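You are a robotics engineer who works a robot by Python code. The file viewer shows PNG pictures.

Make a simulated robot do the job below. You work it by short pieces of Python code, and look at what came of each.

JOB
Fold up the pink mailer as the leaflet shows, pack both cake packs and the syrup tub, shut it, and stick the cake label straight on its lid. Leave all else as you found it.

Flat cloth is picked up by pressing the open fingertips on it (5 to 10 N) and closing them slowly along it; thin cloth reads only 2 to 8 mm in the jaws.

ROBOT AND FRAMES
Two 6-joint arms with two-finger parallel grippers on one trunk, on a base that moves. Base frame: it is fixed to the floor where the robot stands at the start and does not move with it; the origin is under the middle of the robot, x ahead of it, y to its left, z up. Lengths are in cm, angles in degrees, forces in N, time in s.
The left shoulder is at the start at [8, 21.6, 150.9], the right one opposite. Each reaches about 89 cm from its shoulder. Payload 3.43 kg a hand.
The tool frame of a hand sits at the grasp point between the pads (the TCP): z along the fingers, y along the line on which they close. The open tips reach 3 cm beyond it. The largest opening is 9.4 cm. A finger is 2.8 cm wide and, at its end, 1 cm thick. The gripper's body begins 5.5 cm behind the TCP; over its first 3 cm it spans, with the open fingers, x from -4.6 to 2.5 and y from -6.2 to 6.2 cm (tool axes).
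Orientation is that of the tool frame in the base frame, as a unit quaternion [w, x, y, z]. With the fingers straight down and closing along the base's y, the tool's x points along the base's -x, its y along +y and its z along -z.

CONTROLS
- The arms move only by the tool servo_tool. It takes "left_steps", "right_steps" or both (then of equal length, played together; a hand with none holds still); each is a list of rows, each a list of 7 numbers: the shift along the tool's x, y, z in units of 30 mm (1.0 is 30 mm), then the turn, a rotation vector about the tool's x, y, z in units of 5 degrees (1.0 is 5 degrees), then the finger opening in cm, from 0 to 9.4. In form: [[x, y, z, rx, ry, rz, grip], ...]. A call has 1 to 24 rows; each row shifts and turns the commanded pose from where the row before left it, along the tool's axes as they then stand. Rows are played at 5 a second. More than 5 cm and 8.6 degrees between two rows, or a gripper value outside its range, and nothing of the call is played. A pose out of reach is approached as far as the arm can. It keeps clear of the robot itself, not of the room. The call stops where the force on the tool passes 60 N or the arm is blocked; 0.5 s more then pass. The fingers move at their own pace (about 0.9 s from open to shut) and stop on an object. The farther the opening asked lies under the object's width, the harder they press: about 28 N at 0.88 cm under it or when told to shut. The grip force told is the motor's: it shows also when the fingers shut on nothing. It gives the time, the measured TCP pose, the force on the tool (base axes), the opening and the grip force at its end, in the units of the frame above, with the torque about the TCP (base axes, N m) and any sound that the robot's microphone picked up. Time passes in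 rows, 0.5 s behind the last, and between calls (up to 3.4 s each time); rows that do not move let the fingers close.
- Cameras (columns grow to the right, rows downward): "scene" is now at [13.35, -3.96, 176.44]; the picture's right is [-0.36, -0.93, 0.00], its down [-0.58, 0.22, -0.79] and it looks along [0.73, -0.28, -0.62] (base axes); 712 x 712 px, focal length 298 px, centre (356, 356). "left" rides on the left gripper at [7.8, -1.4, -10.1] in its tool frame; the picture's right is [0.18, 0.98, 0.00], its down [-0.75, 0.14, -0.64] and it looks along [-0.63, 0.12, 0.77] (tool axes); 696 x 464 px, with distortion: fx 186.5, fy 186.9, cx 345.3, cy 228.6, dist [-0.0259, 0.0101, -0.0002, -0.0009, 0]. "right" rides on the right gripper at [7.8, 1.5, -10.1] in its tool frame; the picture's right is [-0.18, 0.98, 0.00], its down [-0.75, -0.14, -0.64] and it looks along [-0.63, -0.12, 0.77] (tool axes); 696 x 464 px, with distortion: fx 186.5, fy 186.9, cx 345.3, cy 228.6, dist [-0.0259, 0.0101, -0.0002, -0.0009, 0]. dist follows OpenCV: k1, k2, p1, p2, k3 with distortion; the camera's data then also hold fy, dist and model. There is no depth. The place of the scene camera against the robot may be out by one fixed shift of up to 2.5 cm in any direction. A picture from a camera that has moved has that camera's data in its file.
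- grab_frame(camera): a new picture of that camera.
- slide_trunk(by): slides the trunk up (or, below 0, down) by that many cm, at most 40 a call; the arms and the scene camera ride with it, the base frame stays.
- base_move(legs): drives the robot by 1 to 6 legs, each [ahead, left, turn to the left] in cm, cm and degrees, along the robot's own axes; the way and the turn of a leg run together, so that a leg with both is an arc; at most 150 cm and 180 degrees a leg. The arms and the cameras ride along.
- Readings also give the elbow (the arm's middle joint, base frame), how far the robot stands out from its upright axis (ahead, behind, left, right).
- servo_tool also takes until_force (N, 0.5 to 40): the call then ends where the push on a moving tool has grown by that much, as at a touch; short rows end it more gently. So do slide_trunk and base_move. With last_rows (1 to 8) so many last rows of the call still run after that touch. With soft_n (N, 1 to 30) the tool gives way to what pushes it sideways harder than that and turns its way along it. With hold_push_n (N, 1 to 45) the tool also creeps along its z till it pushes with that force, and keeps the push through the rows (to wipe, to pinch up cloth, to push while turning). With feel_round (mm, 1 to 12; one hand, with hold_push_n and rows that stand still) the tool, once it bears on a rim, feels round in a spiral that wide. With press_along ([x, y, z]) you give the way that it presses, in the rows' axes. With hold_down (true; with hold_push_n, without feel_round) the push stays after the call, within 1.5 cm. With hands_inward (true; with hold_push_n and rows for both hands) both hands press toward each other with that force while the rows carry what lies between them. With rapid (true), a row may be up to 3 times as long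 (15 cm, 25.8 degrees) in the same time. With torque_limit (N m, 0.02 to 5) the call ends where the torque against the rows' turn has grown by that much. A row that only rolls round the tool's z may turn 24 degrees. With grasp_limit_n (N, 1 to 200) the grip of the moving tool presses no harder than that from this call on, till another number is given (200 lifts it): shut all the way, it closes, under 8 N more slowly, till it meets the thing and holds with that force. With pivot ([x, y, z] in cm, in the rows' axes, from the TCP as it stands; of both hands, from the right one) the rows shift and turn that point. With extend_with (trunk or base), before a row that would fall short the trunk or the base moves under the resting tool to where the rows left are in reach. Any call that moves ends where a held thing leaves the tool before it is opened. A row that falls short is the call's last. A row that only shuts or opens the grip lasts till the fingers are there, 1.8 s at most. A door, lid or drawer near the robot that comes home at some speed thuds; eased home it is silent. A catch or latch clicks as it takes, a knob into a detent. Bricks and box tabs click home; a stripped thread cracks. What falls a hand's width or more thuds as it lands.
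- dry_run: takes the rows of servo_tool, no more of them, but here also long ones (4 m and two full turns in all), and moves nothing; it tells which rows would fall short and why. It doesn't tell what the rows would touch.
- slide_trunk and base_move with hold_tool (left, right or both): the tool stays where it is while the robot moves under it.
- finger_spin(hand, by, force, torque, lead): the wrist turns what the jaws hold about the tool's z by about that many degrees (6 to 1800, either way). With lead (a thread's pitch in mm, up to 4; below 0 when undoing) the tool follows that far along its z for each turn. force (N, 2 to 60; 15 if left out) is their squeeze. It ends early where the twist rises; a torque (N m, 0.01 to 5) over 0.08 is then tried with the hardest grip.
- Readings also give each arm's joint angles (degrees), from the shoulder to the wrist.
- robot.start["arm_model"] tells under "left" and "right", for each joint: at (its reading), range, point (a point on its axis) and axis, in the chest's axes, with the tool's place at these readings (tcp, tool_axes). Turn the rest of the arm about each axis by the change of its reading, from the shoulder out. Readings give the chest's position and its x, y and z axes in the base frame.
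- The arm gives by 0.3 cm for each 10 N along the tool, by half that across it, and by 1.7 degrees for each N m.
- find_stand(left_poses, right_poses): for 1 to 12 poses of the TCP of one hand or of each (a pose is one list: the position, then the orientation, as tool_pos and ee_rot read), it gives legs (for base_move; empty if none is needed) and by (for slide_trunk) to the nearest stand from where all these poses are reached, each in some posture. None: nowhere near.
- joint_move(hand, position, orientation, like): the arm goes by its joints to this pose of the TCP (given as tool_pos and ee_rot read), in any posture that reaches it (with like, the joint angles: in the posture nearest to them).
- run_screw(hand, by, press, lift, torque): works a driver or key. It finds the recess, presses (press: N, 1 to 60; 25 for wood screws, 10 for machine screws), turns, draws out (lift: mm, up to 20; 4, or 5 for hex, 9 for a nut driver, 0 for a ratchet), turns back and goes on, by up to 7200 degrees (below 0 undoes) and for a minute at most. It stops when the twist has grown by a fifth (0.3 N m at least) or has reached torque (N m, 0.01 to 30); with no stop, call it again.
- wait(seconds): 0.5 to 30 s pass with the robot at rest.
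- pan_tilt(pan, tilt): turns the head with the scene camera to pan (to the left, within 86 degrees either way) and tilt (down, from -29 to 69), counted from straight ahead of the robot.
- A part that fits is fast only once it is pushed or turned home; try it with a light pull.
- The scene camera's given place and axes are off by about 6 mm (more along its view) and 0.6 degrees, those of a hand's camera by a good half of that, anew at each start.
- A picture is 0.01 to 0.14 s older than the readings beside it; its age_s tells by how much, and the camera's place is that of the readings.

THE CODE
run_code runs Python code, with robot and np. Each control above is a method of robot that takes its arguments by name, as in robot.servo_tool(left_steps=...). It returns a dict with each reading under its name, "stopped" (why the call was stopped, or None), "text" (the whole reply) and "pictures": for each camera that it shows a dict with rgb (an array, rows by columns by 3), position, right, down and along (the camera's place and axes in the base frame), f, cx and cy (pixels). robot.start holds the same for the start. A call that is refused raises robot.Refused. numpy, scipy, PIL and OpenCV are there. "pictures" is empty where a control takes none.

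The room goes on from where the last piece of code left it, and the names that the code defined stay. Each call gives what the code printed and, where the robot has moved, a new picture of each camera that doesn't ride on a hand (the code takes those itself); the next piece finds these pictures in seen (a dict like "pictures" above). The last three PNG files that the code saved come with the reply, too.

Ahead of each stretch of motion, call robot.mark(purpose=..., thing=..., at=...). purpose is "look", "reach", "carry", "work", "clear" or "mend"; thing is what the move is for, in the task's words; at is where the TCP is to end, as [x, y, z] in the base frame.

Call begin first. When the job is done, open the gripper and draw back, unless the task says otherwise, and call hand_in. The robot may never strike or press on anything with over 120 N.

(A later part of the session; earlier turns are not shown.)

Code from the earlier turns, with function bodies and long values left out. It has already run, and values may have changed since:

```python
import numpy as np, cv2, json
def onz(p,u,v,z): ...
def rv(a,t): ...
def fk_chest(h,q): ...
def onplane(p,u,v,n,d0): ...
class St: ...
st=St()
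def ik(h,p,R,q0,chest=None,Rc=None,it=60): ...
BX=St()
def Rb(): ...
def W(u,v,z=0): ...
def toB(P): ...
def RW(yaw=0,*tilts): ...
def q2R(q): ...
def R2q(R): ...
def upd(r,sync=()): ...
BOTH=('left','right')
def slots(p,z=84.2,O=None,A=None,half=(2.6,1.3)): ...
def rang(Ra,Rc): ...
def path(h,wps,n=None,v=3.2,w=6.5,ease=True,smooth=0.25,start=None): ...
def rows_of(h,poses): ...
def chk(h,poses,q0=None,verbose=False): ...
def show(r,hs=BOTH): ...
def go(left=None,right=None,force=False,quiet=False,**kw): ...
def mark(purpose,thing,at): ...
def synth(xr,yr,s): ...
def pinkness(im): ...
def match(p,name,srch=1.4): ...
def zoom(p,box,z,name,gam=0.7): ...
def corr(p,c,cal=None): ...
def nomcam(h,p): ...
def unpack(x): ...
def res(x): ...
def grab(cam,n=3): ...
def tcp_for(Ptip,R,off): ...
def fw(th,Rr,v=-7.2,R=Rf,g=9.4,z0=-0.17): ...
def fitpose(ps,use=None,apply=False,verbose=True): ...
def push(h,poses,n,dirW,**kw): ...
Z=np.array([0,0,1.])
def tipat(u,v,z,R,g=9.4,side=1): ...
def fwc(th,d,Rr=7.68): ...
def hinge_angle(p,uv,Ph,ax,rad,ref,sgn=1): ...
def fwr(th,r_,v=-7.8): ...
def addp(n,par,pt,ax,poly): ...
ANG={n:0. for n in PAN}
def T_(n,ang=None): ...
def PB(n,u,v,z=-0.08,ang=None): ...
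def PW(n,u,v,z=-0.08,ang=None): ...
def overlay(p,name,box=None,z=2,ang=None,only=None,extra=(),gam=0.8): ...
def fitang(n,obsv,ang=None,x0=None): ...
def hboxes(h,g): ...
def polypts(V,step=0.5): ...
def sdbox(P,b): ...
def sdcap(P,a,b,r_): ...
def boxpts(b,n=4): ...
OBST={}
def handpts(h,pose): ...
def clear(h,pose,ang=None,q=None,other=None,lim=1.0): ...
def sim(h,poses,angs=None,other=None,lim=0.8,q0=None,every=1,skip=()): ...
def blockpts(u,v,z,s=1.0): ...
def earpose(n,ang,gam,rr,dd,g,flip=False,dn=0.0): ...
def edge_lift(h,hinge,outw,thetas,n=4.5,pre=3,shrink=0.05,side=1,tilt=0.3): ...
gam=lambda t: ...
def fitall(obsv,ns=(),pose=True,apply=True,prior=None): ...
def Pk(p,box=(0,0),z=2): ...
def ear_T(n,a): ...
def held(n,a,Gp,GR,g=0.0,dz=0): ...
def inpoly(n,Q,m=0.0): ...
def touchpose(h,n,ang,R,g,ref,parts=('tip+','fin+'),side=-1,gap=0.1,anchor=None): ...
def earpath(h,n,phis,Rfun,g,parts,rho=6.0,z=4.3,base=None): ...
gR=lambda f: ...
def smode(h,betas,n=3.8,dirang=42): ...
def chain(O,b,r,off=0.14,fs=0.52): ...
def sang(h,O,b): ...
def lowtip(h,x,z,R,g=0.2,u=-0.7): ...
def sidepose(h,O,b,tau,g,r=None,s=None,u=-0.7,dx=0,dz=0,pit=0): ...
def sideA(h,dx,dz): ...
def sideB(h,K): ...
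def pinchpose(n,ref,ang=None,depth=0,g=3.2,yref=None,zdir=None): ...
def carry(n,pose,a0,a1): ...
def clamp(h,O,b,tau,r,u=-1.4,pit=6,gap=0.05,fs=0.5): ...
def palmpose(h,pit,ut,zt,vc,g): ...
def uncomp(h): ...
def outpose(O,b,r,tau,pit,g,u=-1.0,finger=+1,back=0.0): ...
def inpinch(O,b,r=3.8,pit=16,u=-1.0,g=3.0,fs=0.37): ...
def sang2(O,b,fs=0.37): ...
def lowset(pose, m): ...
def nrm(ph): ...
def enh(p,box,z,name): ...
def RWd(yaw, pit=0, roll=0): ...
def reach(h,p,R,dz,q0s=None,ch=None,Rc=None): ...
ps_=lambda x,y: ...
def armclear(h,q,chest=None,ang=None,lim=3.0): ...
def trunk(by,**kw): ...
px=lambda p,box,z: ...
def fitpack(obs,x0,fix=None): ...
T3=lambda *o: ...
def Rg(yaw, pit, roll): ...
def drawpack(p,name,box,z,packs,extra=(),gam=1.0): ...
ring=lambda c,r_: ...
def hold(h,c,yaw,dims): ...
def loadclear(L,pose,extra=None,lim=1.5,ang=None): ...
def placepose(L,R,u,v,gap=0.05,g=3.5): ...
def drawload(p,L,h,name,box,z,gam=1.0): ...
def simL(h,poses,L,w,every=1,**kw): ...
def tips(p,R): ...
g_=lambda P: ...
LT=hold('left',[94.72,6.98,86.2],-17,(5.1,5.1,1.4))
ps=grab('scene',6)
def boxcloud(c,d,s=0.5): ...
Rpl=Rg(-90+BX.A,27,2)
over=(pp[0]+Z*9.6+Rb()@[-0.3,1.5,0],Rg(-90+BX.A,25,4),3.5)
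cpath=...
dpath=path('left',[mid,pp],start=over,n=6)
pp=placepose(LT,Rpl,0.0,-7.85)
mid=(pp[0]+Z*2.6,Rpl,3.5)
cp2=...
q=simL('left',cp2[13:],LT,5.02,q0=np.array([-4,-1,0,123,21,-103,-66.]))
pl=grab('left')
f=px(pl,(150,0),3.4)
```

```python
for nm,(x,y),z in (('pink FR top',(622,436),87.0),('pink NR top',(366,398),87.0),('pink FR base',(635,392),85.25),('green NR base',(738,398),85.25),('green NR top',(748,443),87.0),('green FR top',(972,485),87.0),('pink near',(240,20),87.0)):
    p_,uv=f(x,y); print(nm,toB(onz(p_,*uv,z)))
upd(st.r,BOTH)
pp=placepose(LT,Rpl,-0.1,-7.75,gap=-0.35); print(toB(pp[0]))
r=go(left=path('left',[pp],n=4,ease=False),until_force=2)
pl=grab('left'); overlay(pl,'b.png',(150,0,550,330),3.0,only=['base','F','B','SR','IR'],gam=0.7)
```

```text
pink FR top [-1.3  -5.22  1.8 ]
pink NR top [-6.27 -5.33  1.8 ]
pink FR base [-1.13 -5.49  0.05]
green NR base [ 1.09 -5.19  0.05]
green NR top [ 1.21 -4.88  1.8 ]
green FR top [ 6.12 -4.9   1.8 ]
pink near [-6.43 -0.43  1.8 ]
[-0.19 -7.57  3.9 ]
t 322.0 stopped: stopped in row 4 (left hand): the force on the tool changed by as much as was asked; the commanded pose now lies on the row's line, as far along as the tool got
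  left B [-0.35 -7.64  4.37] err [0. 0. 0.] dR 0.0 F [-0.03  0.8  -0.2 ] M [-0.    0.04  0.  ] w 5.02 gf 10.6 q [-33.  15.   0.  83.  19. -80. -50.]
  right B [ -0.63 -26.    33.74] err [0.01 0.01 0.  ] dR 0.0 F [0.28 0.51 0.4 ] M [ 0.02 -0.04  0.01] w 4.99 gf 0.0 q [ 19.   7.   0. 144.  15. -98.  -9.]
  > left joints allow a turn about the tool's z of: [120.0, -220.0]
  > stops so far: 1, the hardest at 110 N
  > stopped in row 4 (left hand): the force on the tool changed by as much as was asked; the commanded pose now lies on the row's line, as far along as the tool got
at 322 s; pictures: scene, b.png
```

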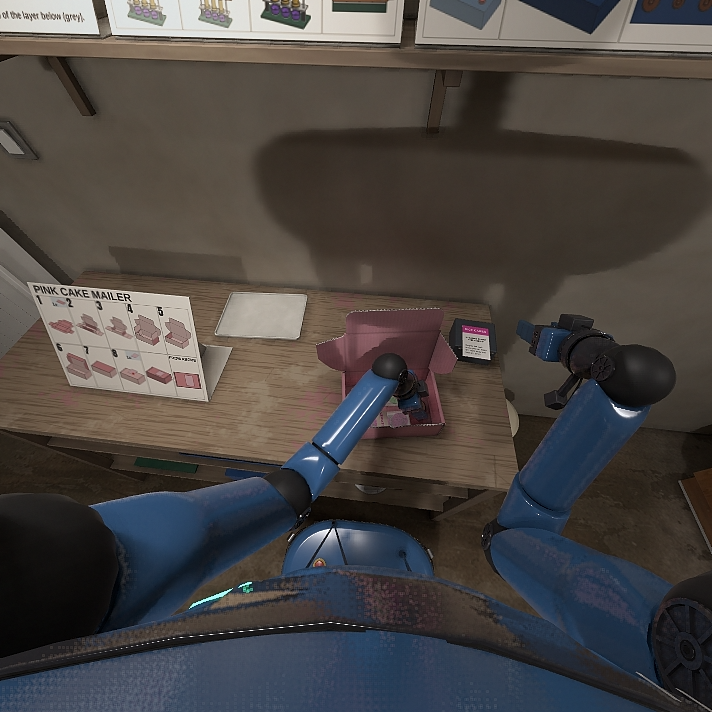

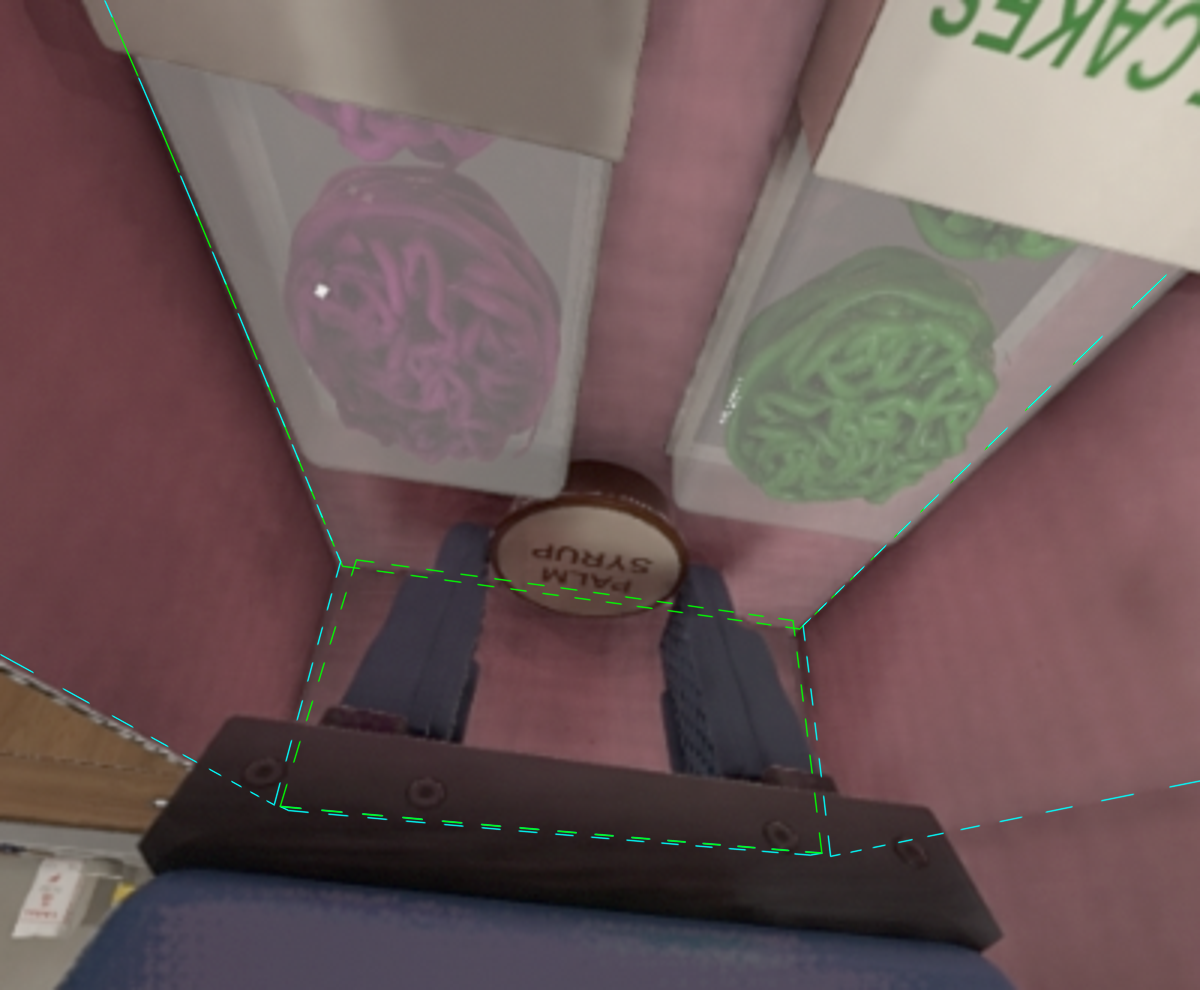

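```python
OBST['tub']=boxcloud([-0.2,-7.8,0.75],(5.1,5.1,1.5)); ANG['wR']=62.
def wingpose(n,th,al=27,ref=(27.9,16.4),g=3.4,back=0.):
    sg=1 if n=='wL' else -1
    Rp_,tp=ear_T(n,{n:th}); sdir=Rp_[:,0]; ddir=Rp_[:,1]*sg; a=np.radians(al)
    z=-(sdir*np.cos(a)+ddir*np.sin(a)); x=ddir*np.cos(a)-sdir*np.sin(a)
    R=np.c_[x,np.cross(z,x),z]
    return (Rp_@[ref[0],sg*ref[1],-0.08]+tp-z*back,R,g)
upd(st.r,BOTH)
p0=st.cp['left'].copy(); R0=st.cR['left']
opn=[(p0+Z*0.1,R0,6.0)]*2
preL=wingpose('wL',ANG['wL'],back=5.0); preR=wingpose('wR',ANG['wR'],back=5.0)
pL=path('left',[(p0+Z*3.5,None,6.0),(W(-0.3,-4,13.5),Rg(-91,26,5),5.0),(W(0.5,12,22.5),Rg(-91,27,10),3.4),(W(4,19.5,26),Rg(-90,27,5),3.4),preL],start=opn[0],v=3.8,smooth=0.4)
pR=path('right',[(W(0,-20,30),RW(15)@rv([0,1,0],-38),3.4),preR],n=len(pL))
qL=sim('left',pL,None,other=pR); qR=sim('right',pR,None,other=pL,every=3)
print('fold')
for thL,thR in ((2,62),(30,100),(55,130),(80,105),(110,85),(130,85),(90,88)):
    a={'wL':thL,'wR':thR}; PL=wingpose('wL',thL,g=0.3); PR=wingpose('wR',thR,g=0.3)
    qL,e,er,_=ik('left',PL[0],PL[1],qL); qR,e2,er2,_=ik('right',PR[0],PR[1],qR)
    fl=lambda c:{k:float(v) for k,v in c.items() if '/w' not in k}
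    print(thL,thR,np.delete(qL,2).round(),round(e+er,1),fl(clear('left',PL,a,qL,PR)),np.delete(qR,2).round(),round(e2+er2,1),fl(clear('right',PR,a,qR,PL)))
```

```text
0 [-0.3 -7.6  5.4] q [-33  16  85  19 -81 -49] dq1  {'tip+/tub': 0.76, 'tip-/tub': 0.68}
1 [-0.3 -7.1  8.2] q [-32  15  90  19 -86 -48] dq5  {}
2 [-0.3 -5.3 11.5] q [-31  14  98  18 -92 -47] dq8  {}
3 [-0.2 -2.6 14.2] q [-29  12 105  17 -97 -48] dq7  {}
4 [-0.1  0.7 16.1] q [ -25   11  112   18 -101  -50] dq6  {}
5 [ 0.1  4.1 18. ] q [ -21    9  117   20 -105  -53] dq5  {}
6 [ 0.3  7.4 19.9] q [ -16    8  122   22 -110  -56] dq4  {}
7 [ 0.5 10.8 21.8] q [ -11    8  126   24 -114  -58] dq5  {}
8 [ 1.5 14.1 23.5] q [  -5   11  127   28 -115  -60] dq5 !!UNREACH 1.4 3.9 {}
9 [ 3.  17.3 25. ] q [   1   15  126   32 -115  -61] dq5 !!UNREACH 3.4 9.5 {}
10 [ 5.3 19.  25.4] q [   4   19  120   34 -115  -61] dq5 !!UNREACH 4.4 12.5 {}
11 [ 7.9 18.8 24.7] q [   4   24  111   35 -115  -60] dq9 !!UNREACH 4.5 12.6 {}
12 [ 8.8 18.7 24.4] q [   4   25  107   35 -115  -60] dq3 !!UNREACH 4.4 12.3 {}
0 [ -0.6 -25.8  33.6] q [ 18   7 143  15 -98 -10] dq0  {}
3 [ -0.3 -23.2  32. ] q [  17   10  140   20 -106  -15] dq2  {}
6 [  0.1 -20.4  30.1] q [  14   12  136   23 -113  -20] dq2  {}
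8 [  0.9 -18.2  28.2] q [  10   14  132   22 -115  -23] dq2 !!UNREACH 0.5 1.4 {}
9 [  1.3 -17.   27.1] q [   8   15  129   21 -115  -24] dq2 !!UNREACH 1.0 2.9 {}
10 [  1.9 -15.9  26. ] q [   6   16  126   20 -115  -26] dq3 !!UNREACH 1.5 4.1 {}
11 [  2.3 -15.   25.1] q [   4   16  124   19 -115  -27] dq2 !!UNREACH 1.8 5.0 {}
12 [  2.4 -14.7  24.8] q [   4   17  123   19 -115  -27] dq0 !!UNREACH 1.9 5.2 {}
fold
2 62 [   1.   21.  104.   32. -115.  -63.] 6.2 {} [   1.   14.  116.   17. -111.  -29.] 0.0 {}
30 100 [  -3.   13.  117.   23. -113.  -36.] 0.0 {} [ -13.   11.  120.   -7. -109.   11.] 0.0 {}
55 130 [ -11.    9.  124.    9. -110.  -10.] 0.0 {} [ -22.   17.  112.  -23. -114.   41.] 0.0 {'body/T': 0.72, 'motor/T': 0.98}
80 105 [ -22.    9.  123.   -8. -110.   16.] 0.0 {} [ -14.   12.  120.  -10. -110.   16.] 0.0 {}
110 85 [ -30.   16.  114.  -23. -115.   46.] 1.1 {} [  -7.   11.  121.    3. -109.   -5.] 0.0 {}
130 85 [ -33.   22.  104.  -29. -115.   65.] 7.8 {'body/T': 0.69, 'motor/T': 0.96, 'cam/OTHER': 2.48} [  -7.   11.  121.    3. -109.   -5.] 0.0 {'body/OTHER': 2.46}
90 88 [ -25.   11.  121.  -14. -112.   26.] 0.0 {} [  -8.   11.  121.    1. -109.   -2.] 0.0 {}
at 322 s; pictures: none, as the robot has not moved
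```

```python
print(st.r['text'])
print([k for k in robot.start.keys()])
print(robot.start.get('text','')[:1500])
```

```text
time: 322.0
left_tool_pos: [50.99, -26.74, 89.57]
left_ee_rot: [0.172, 0.702, 0.673, -0.158]
left_ft_force: [0.0, 0.8, -0.2]
left_moment: [0.0, 0.04, 0.0]
left_width: 5.02
left_gripper_force: 10.6
left_joint angles: [-32.7, 15.3, 0.0, 83.2, 19.4, -79.5, -49.9]
left_elbow: [27.39, 4.59, 106.77]
right_tool_pos: [50.12, -45.09, 118.94]
right_ee_rot: [0.451, 0.078, 0.888, -0.043]
right_ft_force: [0.3, 0.5, 0.4]
right_moment: [0.02, -0.04, 0.01]
right_width: 4.99
right_gripper_force: 0.0
right_joint angles: [18.6, 7.0, 0.0, 143.5, 15.0, -97.9, -9.4]
right_elbow: [17.57, -32.94, 105.52]
left joints allow a turn about the tool's z of: [120.0, -220.0]
trunk travel left (down, up): [-73.9, 10.1]
robot x, y, heading: [6.55, -6.48, -10.1]
stands out: [53.4, 38.7, 37.7, 37.1]
chest position: [5.99, -6.52, 140.72]
chest axes: [[0.9843, -0.1766, -0.0002], [0.1766, 0.9843, 0.0], [0.0002, -0.0001, 1.0]]
head pan, tilt: [5.0, 56.1]
stops so far: 1, the hardest at 110 N
stopped in row 4 (left hand): the force on the tool changed by as much as was asked; the commanded pose now lies on the row's line, as far along as the tool got
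['stopped', 'text', 'time', 'left_tool_pos', 'left_ee_rot', 'left_ft_force', 'left_moment', 'left_width', 'left_gripper_force', 'left_joint angles', 'left_elbow', 'right_tool_pos', 'right_ee_rot', 'right_ft_force', 'right_moment', 'right_width', 'right_gripper_force', 'right_joint angles', 'right_elbow', 'trunk travel left (down, up)', 'robot x, y, heading', 'stands out', 'chest position', 'chest axes', 'head pan, tilt', 'pictures', 'arm_model']
time: 0.0
left_tool_pos: [51.95, 11.51, 107.24]
left_ee_rot: [0.0, 0.0, 1.0, 0.0]
left_ft_force: [-0.2, 0.4, 0.4]
left_moment: [-0.01, 0.02, -0.02]
left_width: 9.41
left_gripper_force: 0.1
left_joint angles: [-12.9, 18.0, 0.0, 97.3, 0.0, -115.2, 12.9]
left_elbow: [22.21, 18.11, 117.86]
right_tool_pos: [36.05, -64.71, 103.45]
right_ee_rot: [0.0, 0.0, 1.0, -0.001]
right_ft_force: [0.3, 0.4, -0.8]
right_moment: [-0.03, 0.0, 0.02]
right_width: 9.41
right_gripper_force: 0.2
right_joint angles: [56.9, 26.8, 0.0, 76.7, 0.0, -103.5, -56.9]
right_elbow: [18.98, -37.79, 120.25]
trunk travel left (down, up): [-84.0, 0.0]
robot x, y, heading: [0.28, 0.28, 0.2]
stands out: [56.7, 33.2, 30.4, 70.8]
chest position: [-0.01, 0.03, 150.88]
chest axes: [[1.0, 0.0, -0.0002], [0.0, 1.0, 0.0001], [0.0002, -0.0001, 1.0]]
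head pan, tilt: [-20.9, 38.2]
at 322 s; pictures: none, as the robot has not moved
```

```python
ch0=st.chest.copy(); st.chest=ch0+Z*10
s0=(opn[0][0]+Z*10,R0,6.0); s0R=(st.cp['right']+Z*10,st.cR['right'],5.0)
preL=wingpose('wL',ANG['wL'],back=5.0); preR=wingpose('wR',ANG['wR'],back=5.0)
pL=path('left',[(W(0.5,10,21.5),Rg(-91,27,8),3.8),(W(4,19,25.5),Rg(-90,27,5),3.4),preL],start=s0,v=3.8,smooth=0.4)
pR=path('right',[preR],n=len(pL),start=s0R)
qL=sim('left',pL,None,other=pR); qR=sim('right',pR,None,other=pL,every=3)
print('fold')
fl=lambda c:{k:float(v) for k,v in c.items() if '/w' not in k}
for thL,thR in ((2,62),(30,100),(55,130),(80,105),(110,85),(130,85),(90,88)):
    a={'wL':thL,'wR':thR}; PL=wingpose('wL',thL,g=0.3); PR=wingpose('wR',thR,g=0.3)
    qL,e,er,_=ik('left',PL[0],PL[1],qL); qR,e2,er2,_=ik('right',PR[0],PR[1],qR)
    print(thL,thR,np.delete(qL,2).round(),round(e+er,1),fl(clear('left',PL,a,qL,PR)),np.delete(qR,2).round(),round(e2+er2,1),fl(clear('right',PR,a,qR,PL)))
def tuckpose(phi,th,v=-3,side=1,lean=0,g=0.3,s=36.6,back=0):
    Rp_,tp=ear_T('T',{'lid':phi,'T':th}); z=-Rp_[:,0]; x=Rp_[:,1]*side; a=np.radians(lean)
    z,x=z*np.cos(a)-x*np.sin(a),x*np.cos(a)+z*np.sin(a)
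    return (Rp_@[s,v,-0.08]+tp-z*back,np.c_[x,np.cross(z,x),z],g)
for side in (1,-1):
  q=qR
  for phi,th,b in ((-3,1,5),(-3,1,0),(-3,30,0),(-3,60,0),(-3,100,0),(5,100,0)):
    P=tuckpose(phi,th,side=side,back=b); q,e,er,_=ik('right',P[0],P[1],q); print(side,phi,th,toB(P[0]).round(1),np.delete(q,2).round(),round(e,1),round(er,1))
st.chest=ch0
```

```text
0 [-0.3 -6.7 14.8] q [-32  14  85  19 -81 -50] dq2  {}
1 [-0.2 -4.1 15.9] q [-29  12  91  19 -84 -52] dq5  {}
2 [-0.  -0.5 17.3] q [-26   8  98  20 -87 -55] dq6  {}
3 [ 0.2  3.1 18.7] q [-21   6 104  20 -91 -58] dq6  {}
4 [ 0.4  6.6 20.2] q [-17   3 109  21 -94 -61] dq5  {}
5 [ 0.9 10.1 21.6] q [-11   2 113  23 -97 -65] dq5  {}
6 [ 1.9 13.5 23. ] q [  -6    3  115   25 -103  -68] dq5  {}
7 [ 3.3 16.6 24.4] q [   0    6  114   27 -107  -70] dq5  {}
8 [ 5.5 18.4 24.9] q [   3   10  110   28 -111  -71] dq4  {}
9 [ 7.9 18.7 24.6] q [   4   16  101   30 -113  -71] dq8  {}
10 [ 8.8 18.7 24.4] q [   4   18   98   30 -113  -70] dq3  {}
0 [ -0.5 -25.7  43.2] q [ 18   7 143  15 -98 -10] dq0  {}
3 [  0.4 -22.2  37.4] q [  14    5  136   17 -100  -18] dq2  {}
6 [  1.4 -18.5  31.1] q [   9    5  127   17 -102  -26] dq3  {}
9 [  2.3 -15.   25.3] q [   4    7  115   17 -103  -32] dq3  {}
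10 [  2.4 -14.7  24.8] q [   4    8  114   17 -103  -33] dq1  {}
fold
2 62 [   1.   16.   93.   28. -105.  -71.] 0.0 {} [  1.   7. 106.  16. -95. -34.] 0.0 {}
30 100 [ -3.   6. 106.  21. -97. -42.] 0.0 {} [-13.   4. 110.  -6. -91.  13.] 0.0 {}
55 130 [-11.   1. 113.   8. -91. -13.] 0.0 {} [-22.  11. 101. -21. -98.  47.] 0.0 {'body/T': 0.72, 'motor/T': 0.98}
80 105 [-22.   2. 112.  -7. -92.  18.] 0.0 {} [-14.   5. 109.  -9. -92.  19.] 0.0 {}
110 85 [ -30.    9.  103.  -21. -100.   53.] 0.0 {} [ -7.   4. 110.   3. -91.  -6.] 0.0 {}
130 85 [ -33.   16.   93.  -25. -106.   73.] 0.0 {'body/T': 0.69, 'motor/T': 0.96, 'cam/OTHER': 2.48} [ -7.   4. 110.   3. -91.  -6.] 0.0 {'body/OTHER': 2.46}
90 88 [-25.   4. 110. -13. -94.  30.] 0.0 {} [ -8.   4. 110.   1. -91.  -2.] 0.0 {}
1 -3 1 [ 9.5 -3.  33.6] [ -18.   37.   90.    1. -115.  100.] 5.1 14.2
1 -3 1 [ 9.2 -3.  28.6] [ -18.   32.   87.    1. -115.   99.] 2.4 6.7
1 -3 30 [ 6.5 -3.  28.1] [ -21.   13.  113.   -5. -100.  100.] 0.0 0.0
1 -3 60 [ 4.3 -3.  26.1] [-25.  -8. 120. -16. -58. 108.] 0.0 0.0
1 -3 100 [ 3.4 -3.  22.4] [ -27.  -14.   94. -129.  -25.  172.] 0.0 47.6
1 5 100 [ 1.4 -3.  21.7] [ -29.  -14.   87. -146.  -37.  172.] 0.0 64.1
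-1 -3 1 [ 9.5 -3.  33.6] [ -18.   37.   90.    1. -115.  -80.] 5.1 14.2
-1 -3 1 [ 9.2 -3.  28.6] [ -18.   32.   87.    1. -115.  -81.] 2.4 6.7
-1 -3 30 [ 6.5 -3.  28.1] [ -21.   13.  113.   -5. -100.  -80.] 0.0 0.0
-1 -3 60 [ 4.3 -3.  26.1] [-25.  -8. 120. -16. -58. -72.] 0.0 0.0
-1 -3 100 [ 3.4 -3.  22.4] [ -27.  -14.   94. -130.  -25.   41.] 0.0 0.0
-1 5 100 [ 1.4 -3.  21.7] [ -29.  -14.   87. -146.  -37.   57.] 0.0 0.0
at 322 s; pictures: none, as the robot has not moved
```

```python
mark('clear','syrup tub',opn[-1][0]+Z*10)
r=go(left=opn,quiet=True); print(r['stopped'],st.w)
trunk(10)
pL=path('left',[(W(0.5,10,21.5),Rg(-91,27,8),3.8),(W(4,19,25.5),Rg(-90,27,5),3.4),preL],v=3.8,smooth=0.4)
pR=path('right',[preR],n=len(pL))
mark('reach','lid wings of the mailer',wingpose('wL',ANG['wL'])[0])
r=go(left=pL,right=pR)
pl=grab('left'); pr=grab('right'); ps=grab('scene')
overlay(pl,'a.png',(0,0,696,464),2,only=['base','B','lid','T','wL','wR','SL']); overlay(pr,'b.png',(0,0,696,464),2,only=['base','B','lid','T','wL','wR','SR'])
```

```text
None {'left': 5.99, 'right': 4.99}
t 324.5 stopped: None
  left B [-0.41 -7.59 14.37] err [0. 0. 0.] dR 0.0 F [-0.5  -0.02  0.2 ] M [0.02 0.01 0.03] w 5.99 gf 0.1 q [-33.  15.   0.  84.  19. -80. -49.]
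  right B [ -0.76 -25.94  43.77] err [0. 0. 0.] dR 0.0 F [-0.31  0.19 -0.4 ] M [-0.03 -0.02  0.  ] w 4.99 gf 0.0 q [ 19.   7.   0. 144.  15. -98.  -9.]
  > stops so far: 1, the hardest at 110 N
[  6.08  -6.57 150.57]
t 327.4 stopped: None
  left B [ 8.94 18.46 24.31] err [ 0.12 -0.2  -0.09] dR 0.5 F [-0.69 -0.22 -0.3 ] M [-0.02  0.03 -0.03] w 3.37 gf 0.0 q [   4.   18.    0.   98.   30. -113.  -71.]
  right B [  2.51 -14.74  24.99] err [ 0.09 -0.06  0.17] dR 0.1 F [ 0.01 -0.2   0.2 ] M [ 0.01  0.02 -0.03] w 3.45 gf 0.1 q [   4.    8.    0.  114.   17. -104.  -33.]
  > left joints allow a turn about the tool's z of: [100.0, -240.0]
  > right joints allow a turn about the tool's z of: [200.0, -140.0]
  > stops so far: 1, the hardest at 110 N
at 327 s; pictures: scene, a.png, b.png
```

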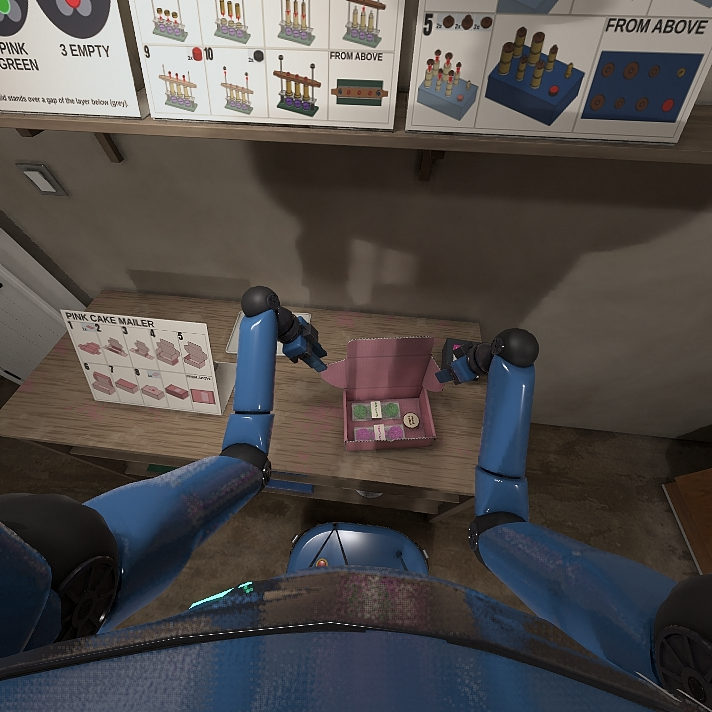

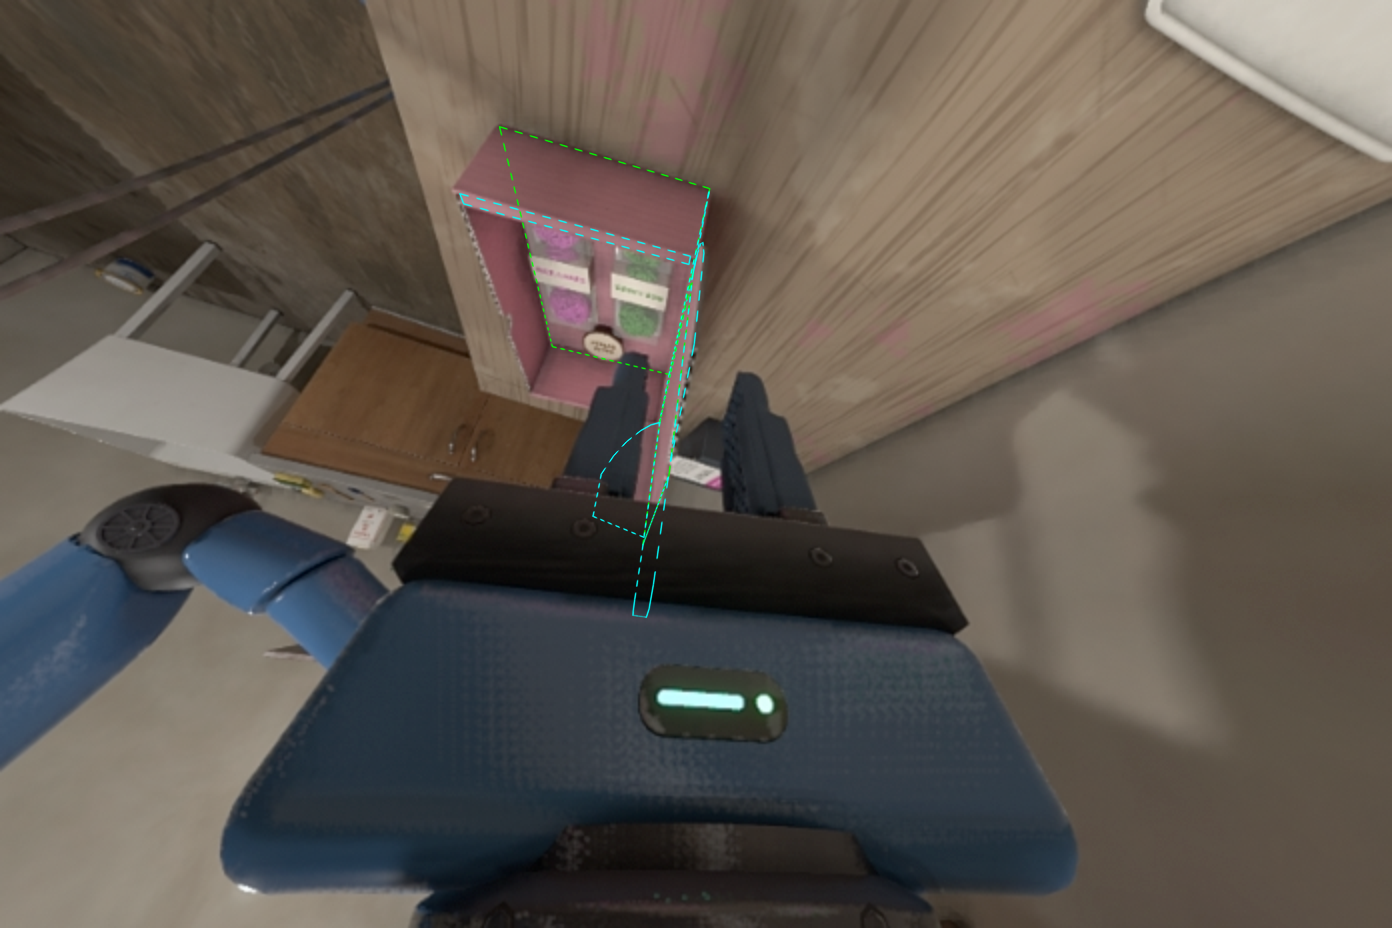

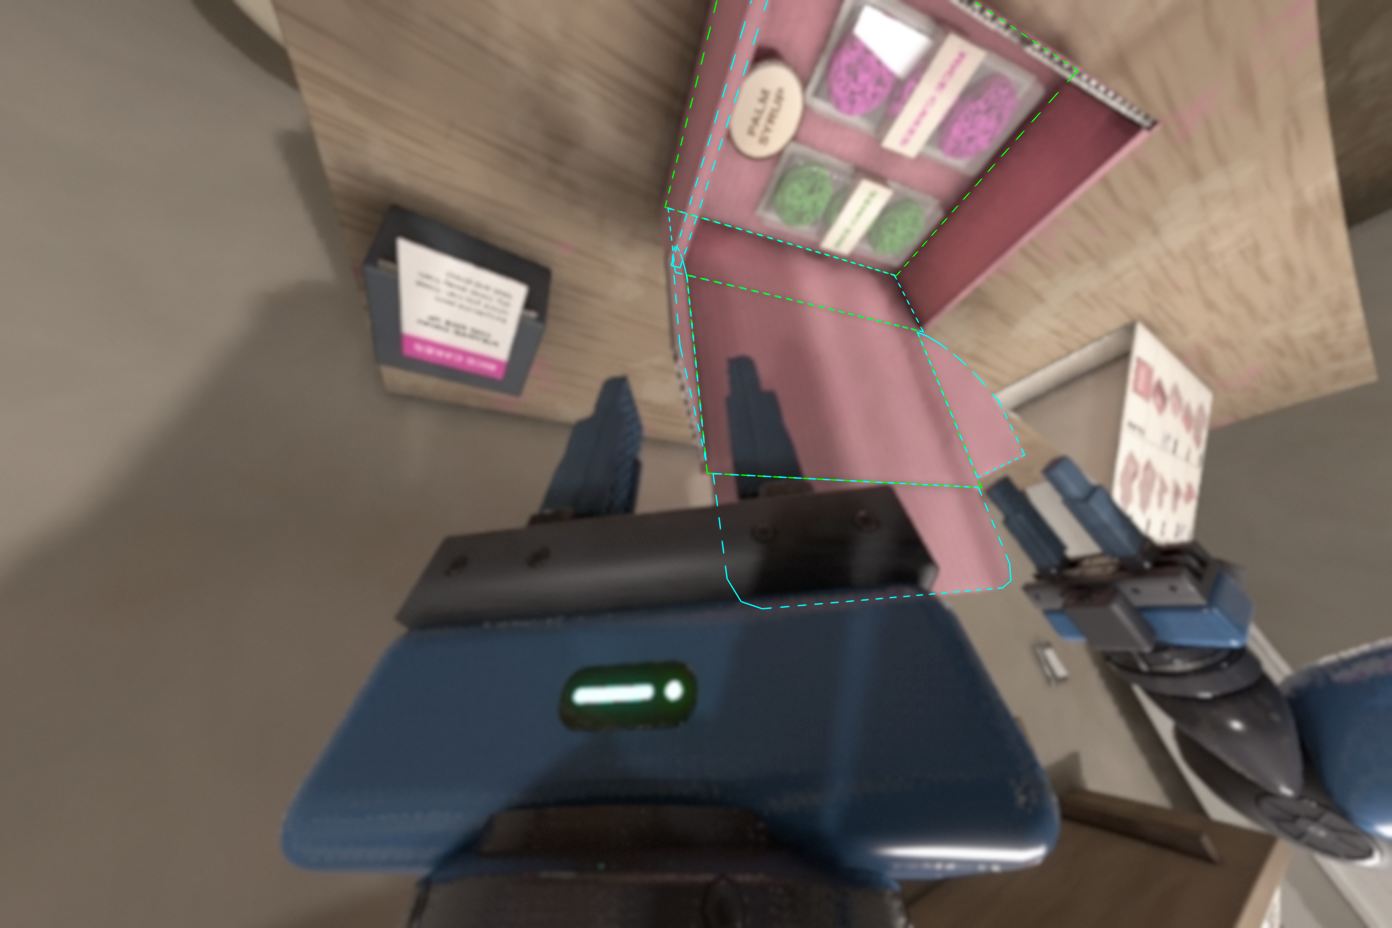

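```python
overlay(pl,'a.png',(300,80,400,260),7,only=['base','B','lid','wL','SL'],gam=0.7); overlay(pr,'b.png',(300,80,540,260),5.5,only=['base','B','lid','wL','wR','SR'],gam=0.7)
overlay(ps,'c.png',(310,325,460,460),8,only=['base','F','B','lid','T','wL','wR','SR','SL'])
```

```text
at 327 s; pictures: a.png, b.png, c.png
```

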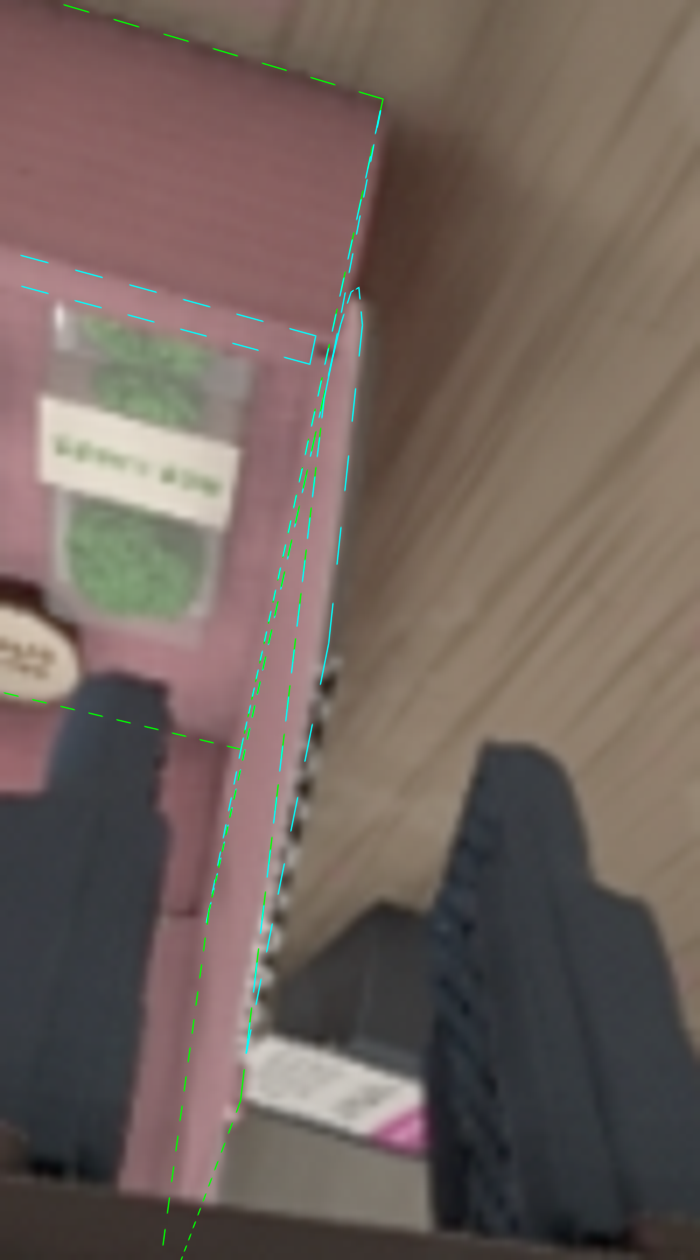

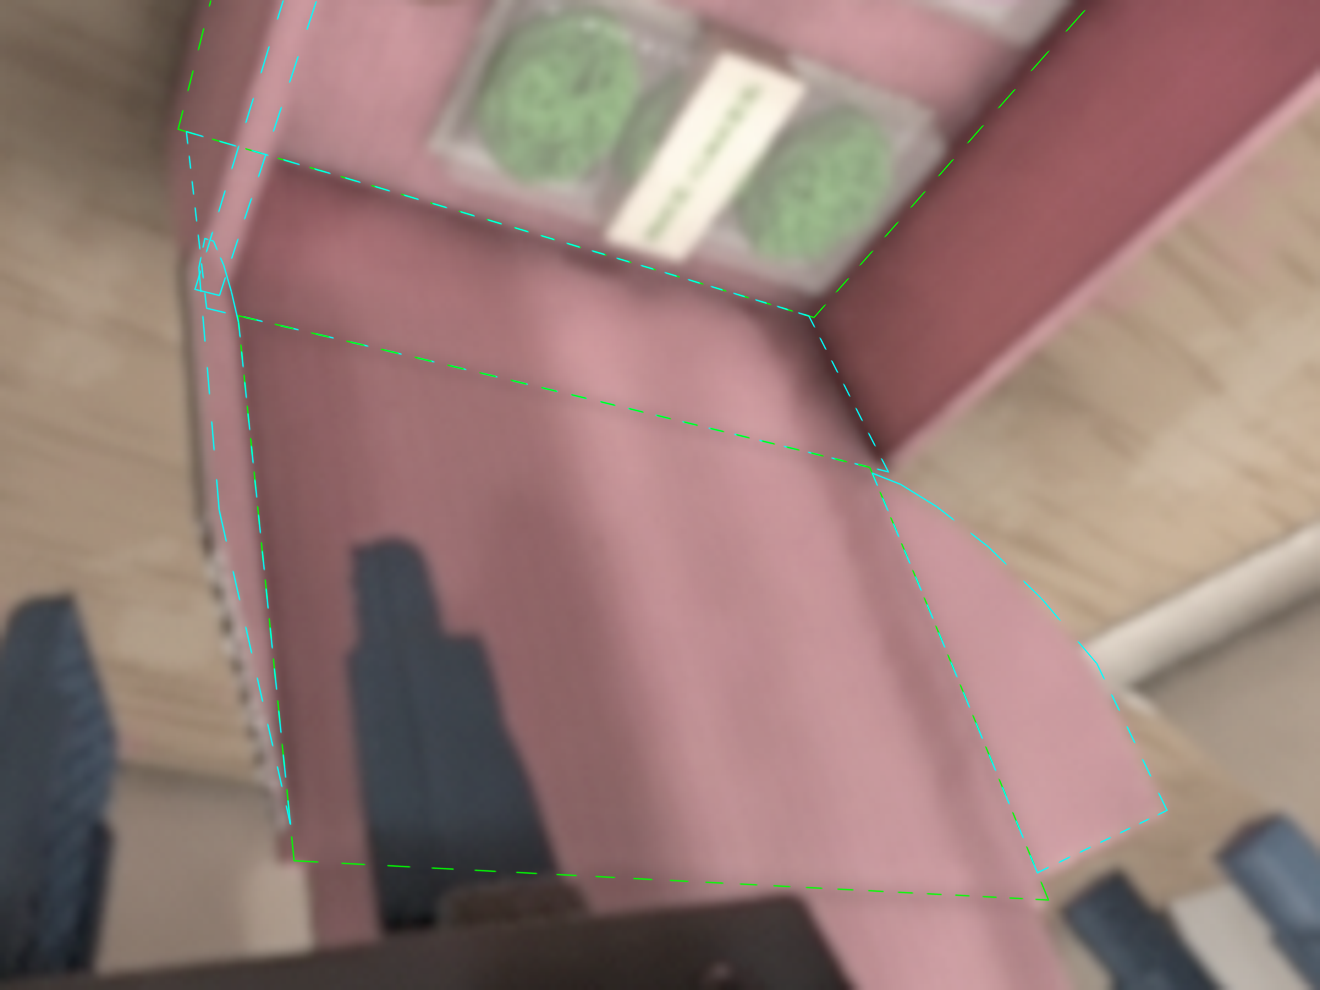

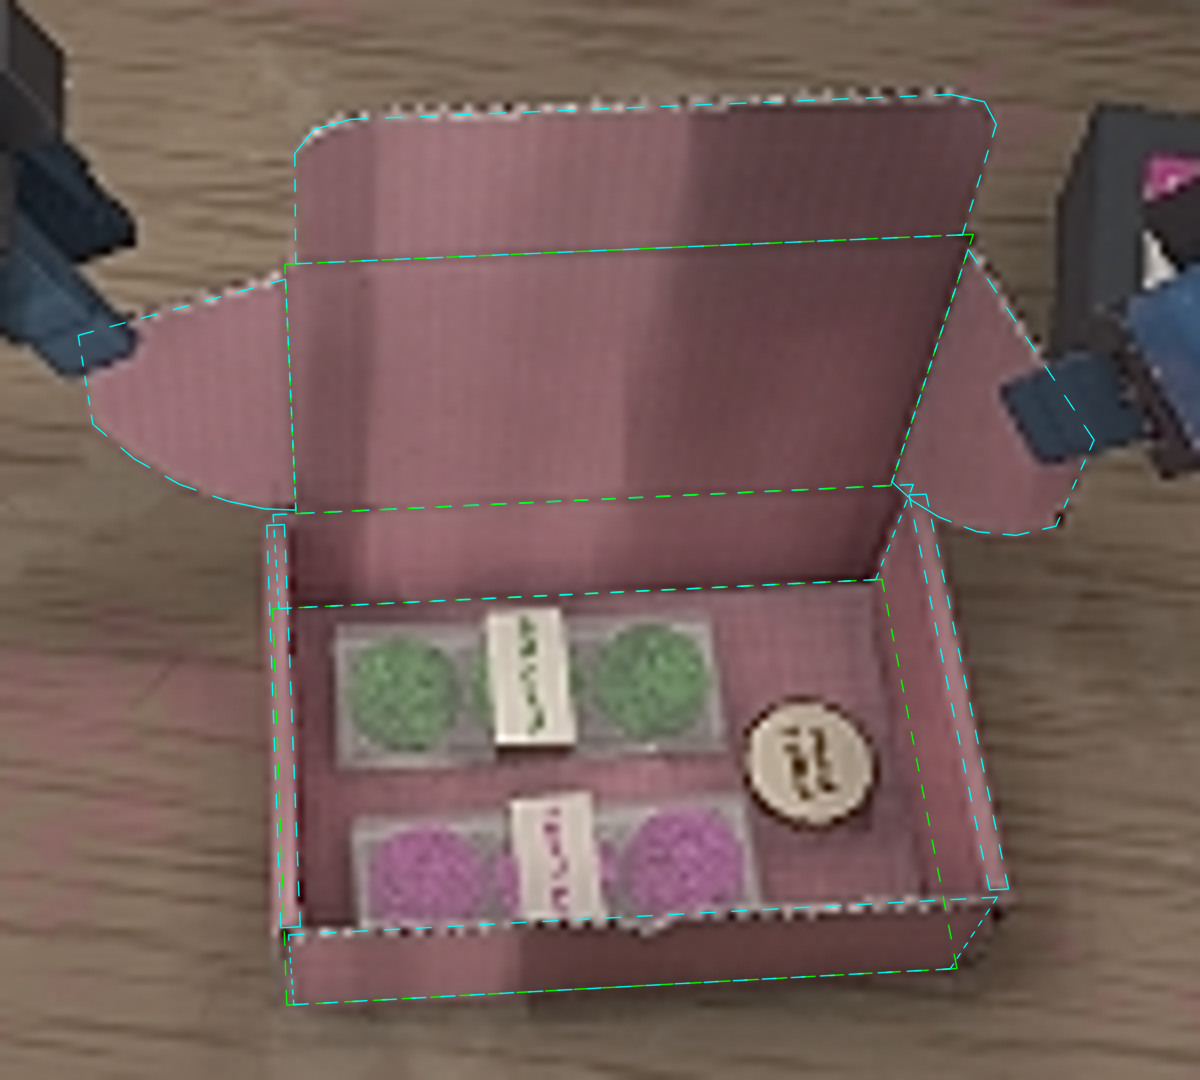

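```python
ANG['wR']=60.8; ANG['wL']=1.4; BX.O=BX.O+Rb()@[0,-0.04,0]
upd(st.r,BOTH)
gL=wingpose('wL',ANG['wL'],g=2.0); gR=wingpose('wR',ANG['wR'],g=2.0)
aL=path('left',[gL],n=4); aR=path('right',[gR],n=4)
sim('left',aL); sim('right',aR)
r=go(left=aL,right=aR)
pl=grab('left'); pr=grab('right')
overlay(pl,'a.png',(280,100,420,260),6,only=['wL'],gam=0.7); overlay(pr,'b.png',(280,100,420,260),6,only=['wR'],gam=0.7)
```

```text
0 [ 8.9 18.2 23.7] q [   3   18   97   30 -112  -71] dq0  {}
1 [ 8.8 17.5 22.1] q [   2   17   95   29 -110  -71] dq2  {}
2 [ 8.7 16.7 20.6] q [   1   16   93   29 -107  -72] dq2  {}
3 [ 8.6 16.4 20. ] q [   1   16   93   28 -106  -72] dq1  {}
0 [  2.7 -14.6  24.3] q [   3    8  113   17 -103  -33] dq1  {}
1 [  3.3 -14.2  22.6] q [   3    7  110   16 -100  -34] dq3  {}
2 [  4.  -13.8  20.9] q [  2   7 107  16 -96 -35] dq3  {}
3 [  4.2 -13.7  20.2] q [  2   7 106  16 -95 -35] dq1  {}
t 330.6 stopped: None
  left B [ 8.55 16.67 20.12] err [-0.07  0.27  0.17] dR 0.4 F [-0.39 -0.31 -0.2 ] M [0.02 0.01 0.01] w 1.96 gf 0.1 q [   1.   16.    0.   93.   28. -106.  -72.]
  right B [  4.16 -13.64  20.2 ] err [-0.02  0.08 -0.04] dR 0.4 F [-0.19 -0.31  0.4 ] M [ 0.   -0.02  0.01] w 2.01 gf 0.1 q [  2.   8.   0. 106.  17. -95. -35.]
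  > left joints allow a turn about the tool's z of: [100.0, -240.0]
  > right joints allow a turn about the tool's z of: [200.0, -130.0]
  > stops so far: 1, the hardest at 110 N
at 331 s; pictures: scene, a.png, b.png
```

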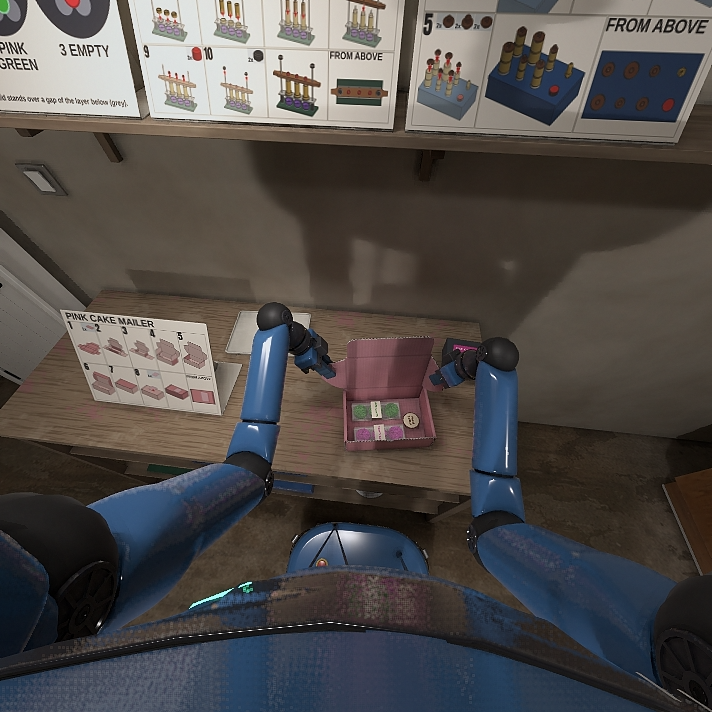

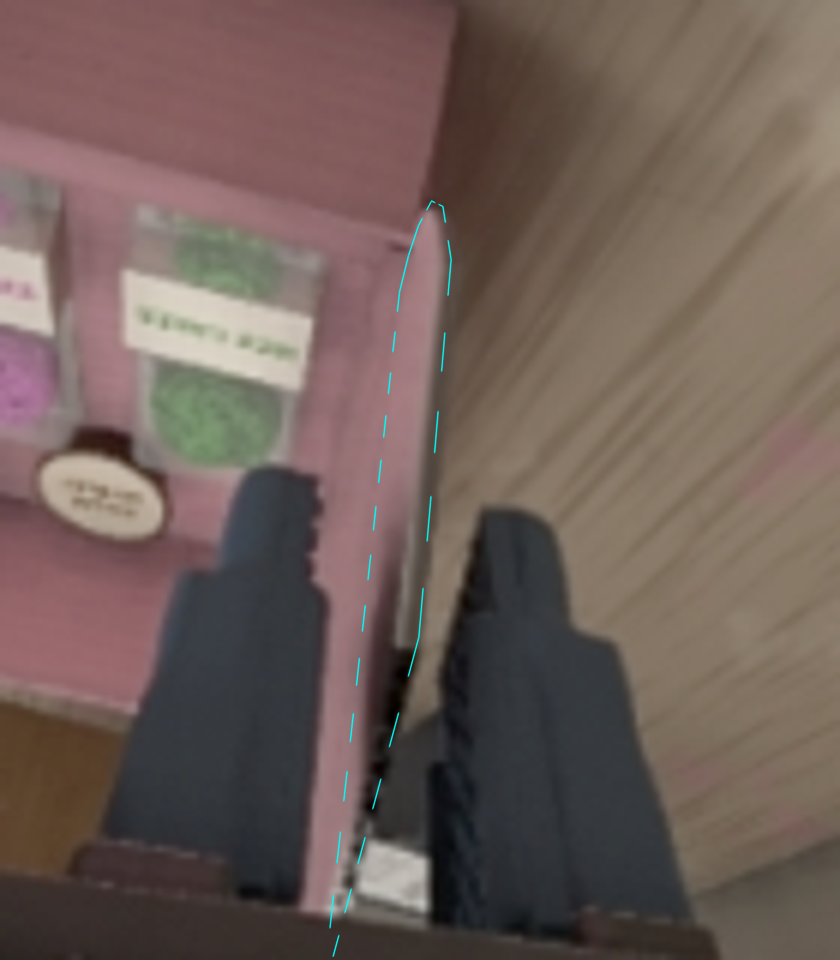

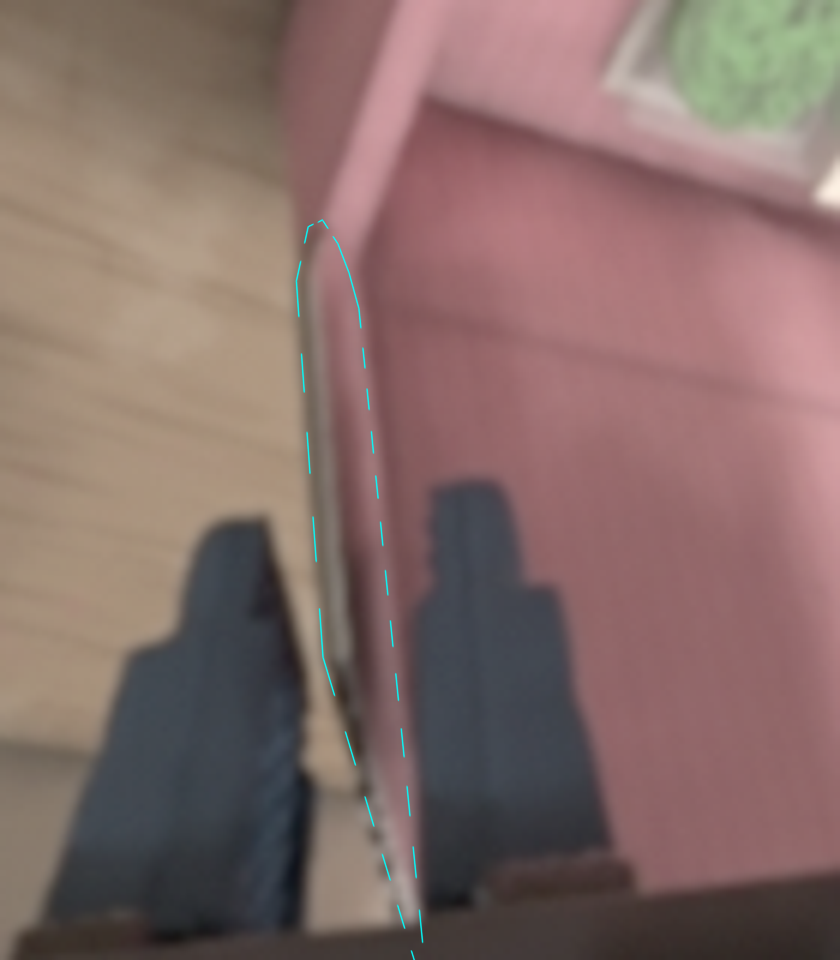

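```python
r=go(left=[(st.cp['left'],st.cR['left'],0.)]*2,right=[(st.cp['right'],st.cR['right'],0.)]*2,grasp_limit_n=16)
upd(st.r,BOTH)
PL0=(st.cp['left'].copy(),st.cR['left'].copy(),0.); PR0=(st.cp['right'].copy(),st.cR['right'].copy(),0.)
aL0,aR0=ANG['wL'],ANG['wR']
def seg(a,b,n):
    t=np.arange(1,n+1)/n; k=min(0.35,1.5/n); vm=1/(1-k)
    t=np.where(t<k,vm*t*t/(2*k),np.where(t>1-k,1-vm*(1-t)**2/(2*k),vm*(t-k/2))); return list(a+(b-a)*t)
thL=seg(aL0,128,18)+seg(128,89,6); thR=seg(aR0,128,10)+seg(128,84,7)+[84]*3+seg(84,89,4)
fL=[carry('wL',PL0,{'wL':aL0},{'wL':t}) for t in thL]; fR=[carry('wR',PR0,{'wR':aR0},{'wR':t}) for t in thR]
angs=[{'wL':a,'wR':b} for a,b in zip(thL,thR)]
sim('left',fL,angs,other=fR,every=2,skip=('/wL',)); sim('right',fR,angs,other=fL,every=2,skip=('/wR',))
print(np.abs(np.diff(thL)).max(),np.abs(np.diff(thR)).max())
```

```text
t 332.6 stopped: None
  left B [ 8.69 16.46 20.13] err [0.06 0.07 0.18] dR 0.4 F [ 0.43 -1.09  0.2 ] M [-0.03 -0.06 -0.01] w 0.64 gf 23.9 q [   1.   16.    0.   93.   28. -106.  -72.]
  right B [  4.2  -13.61  20.2 ] err [ 0.02  0.1  -0.04] dR 0.2 F [ 0.1 -0.1  0.5] M [-0.08  0.06  0.  ] w 0.67 gf 22.3 q [  2.   7.   0. 106.  16. -95. -35.]
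  > left joints allow a turn about the tool's z of: [100.0, -240.0]
  > right joints allow a turn about the tool's z of: [200.0, -130.0]
  > stops so far: 1, the hardest at 110 N
0 [ 8.5 16.5 20.1] q [   1   15   94   28 -105  -69] dq2  {}
2 [ 7.1 16.2 20.2] q [  -1   10  102   25 -101  -54] dq7  {}
4 [ 5.8 15.6 20.3] q [ -4   5 108  19 -96 -38] dq8  {}
6 [ 4.8 14.7 20.4] q [ -9   2 112  11 -92 -20] dq9  {}
8 [ 4.  13.5 20.4] q [-15   1 114   2 -91   0] dq9  {}
10 [ 3.6 12.1 20.5] q [-22   2 113  -8 -92  19] dq9  {}
12 [ 3.5 10.7 20.5] q [-27   5 110 -16 -96  37] dq8  {}
14 [ 3.8  9.3 20.5] q [ -31    9  104  -22 -101   54] dq8  {}
16 [ 4.4  8.1 20.4] q [ -33   15   96  -25 -106   68] dq7  {}
18 [ 4.4  8.1 20.4] q [ -33   14   96  -25 -106   68] dq2  {}
20 [ 3.7  9.5 20.5] q [ -30    9  105  -21 -100   51] dq8  {}
22 [ 3.5 11.  20.5] q [-26   4 111 -14 -95  33] dq8  {}
23 [ 3.5 11.3 20.5] q [-25   3 111 -12 -94  30] dq3  {}
0 [  4.1 -13.4  20.2] q [  1   7 106  15 -94 -32] dq3  {}
2 [  3.7 -12.1  20.2] q [ -4   4 110   7 -91 -14] dq9  {}
4 [  3.6 -10.7  20.2] q [-10   4 110  -3 -91   6] dq9  {}
6 [ 3.9 -9.3 20.2] q [-16   6 108 -12 -93  25] dq9  {}
8 [ 4.6 -8.1 20.2] q [-21   9 103 -19 -97  42] dq8  {}
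10 [ 4.6 -8.1 20.2] q [-21   9 103 -19 -97  42] dq2  {}
12 [ 3.9 -9.3 20.2] q [-16   6 108 -12 -93  25] dq9  {}
14 [  3.6 -10.7  20.2] q [-10   4 110  -3 -91   5] dq9  {}
16 [  3.6 -11.6  20.2] q [ -6   4 110   4 -91  -7] dq3  {}
18 [  3.6 -11.6  20.2] q [ -6   4 110   4 -91  -7] dq0  {}
20 [  3.6 -11.6  20.2] q [ -7   4 110   3 -91  -6] dq0  {}
22 [  3.6 -11.2  20.2] q [ -8   4 110   1 -91  -2] dq2  {}
23 [  3.6 -11.2  20.2] q [ -8   4 110   0 -91  -1] dq0  {}
8.666666666666671 8.0
at 333 s; pictures: scene
```

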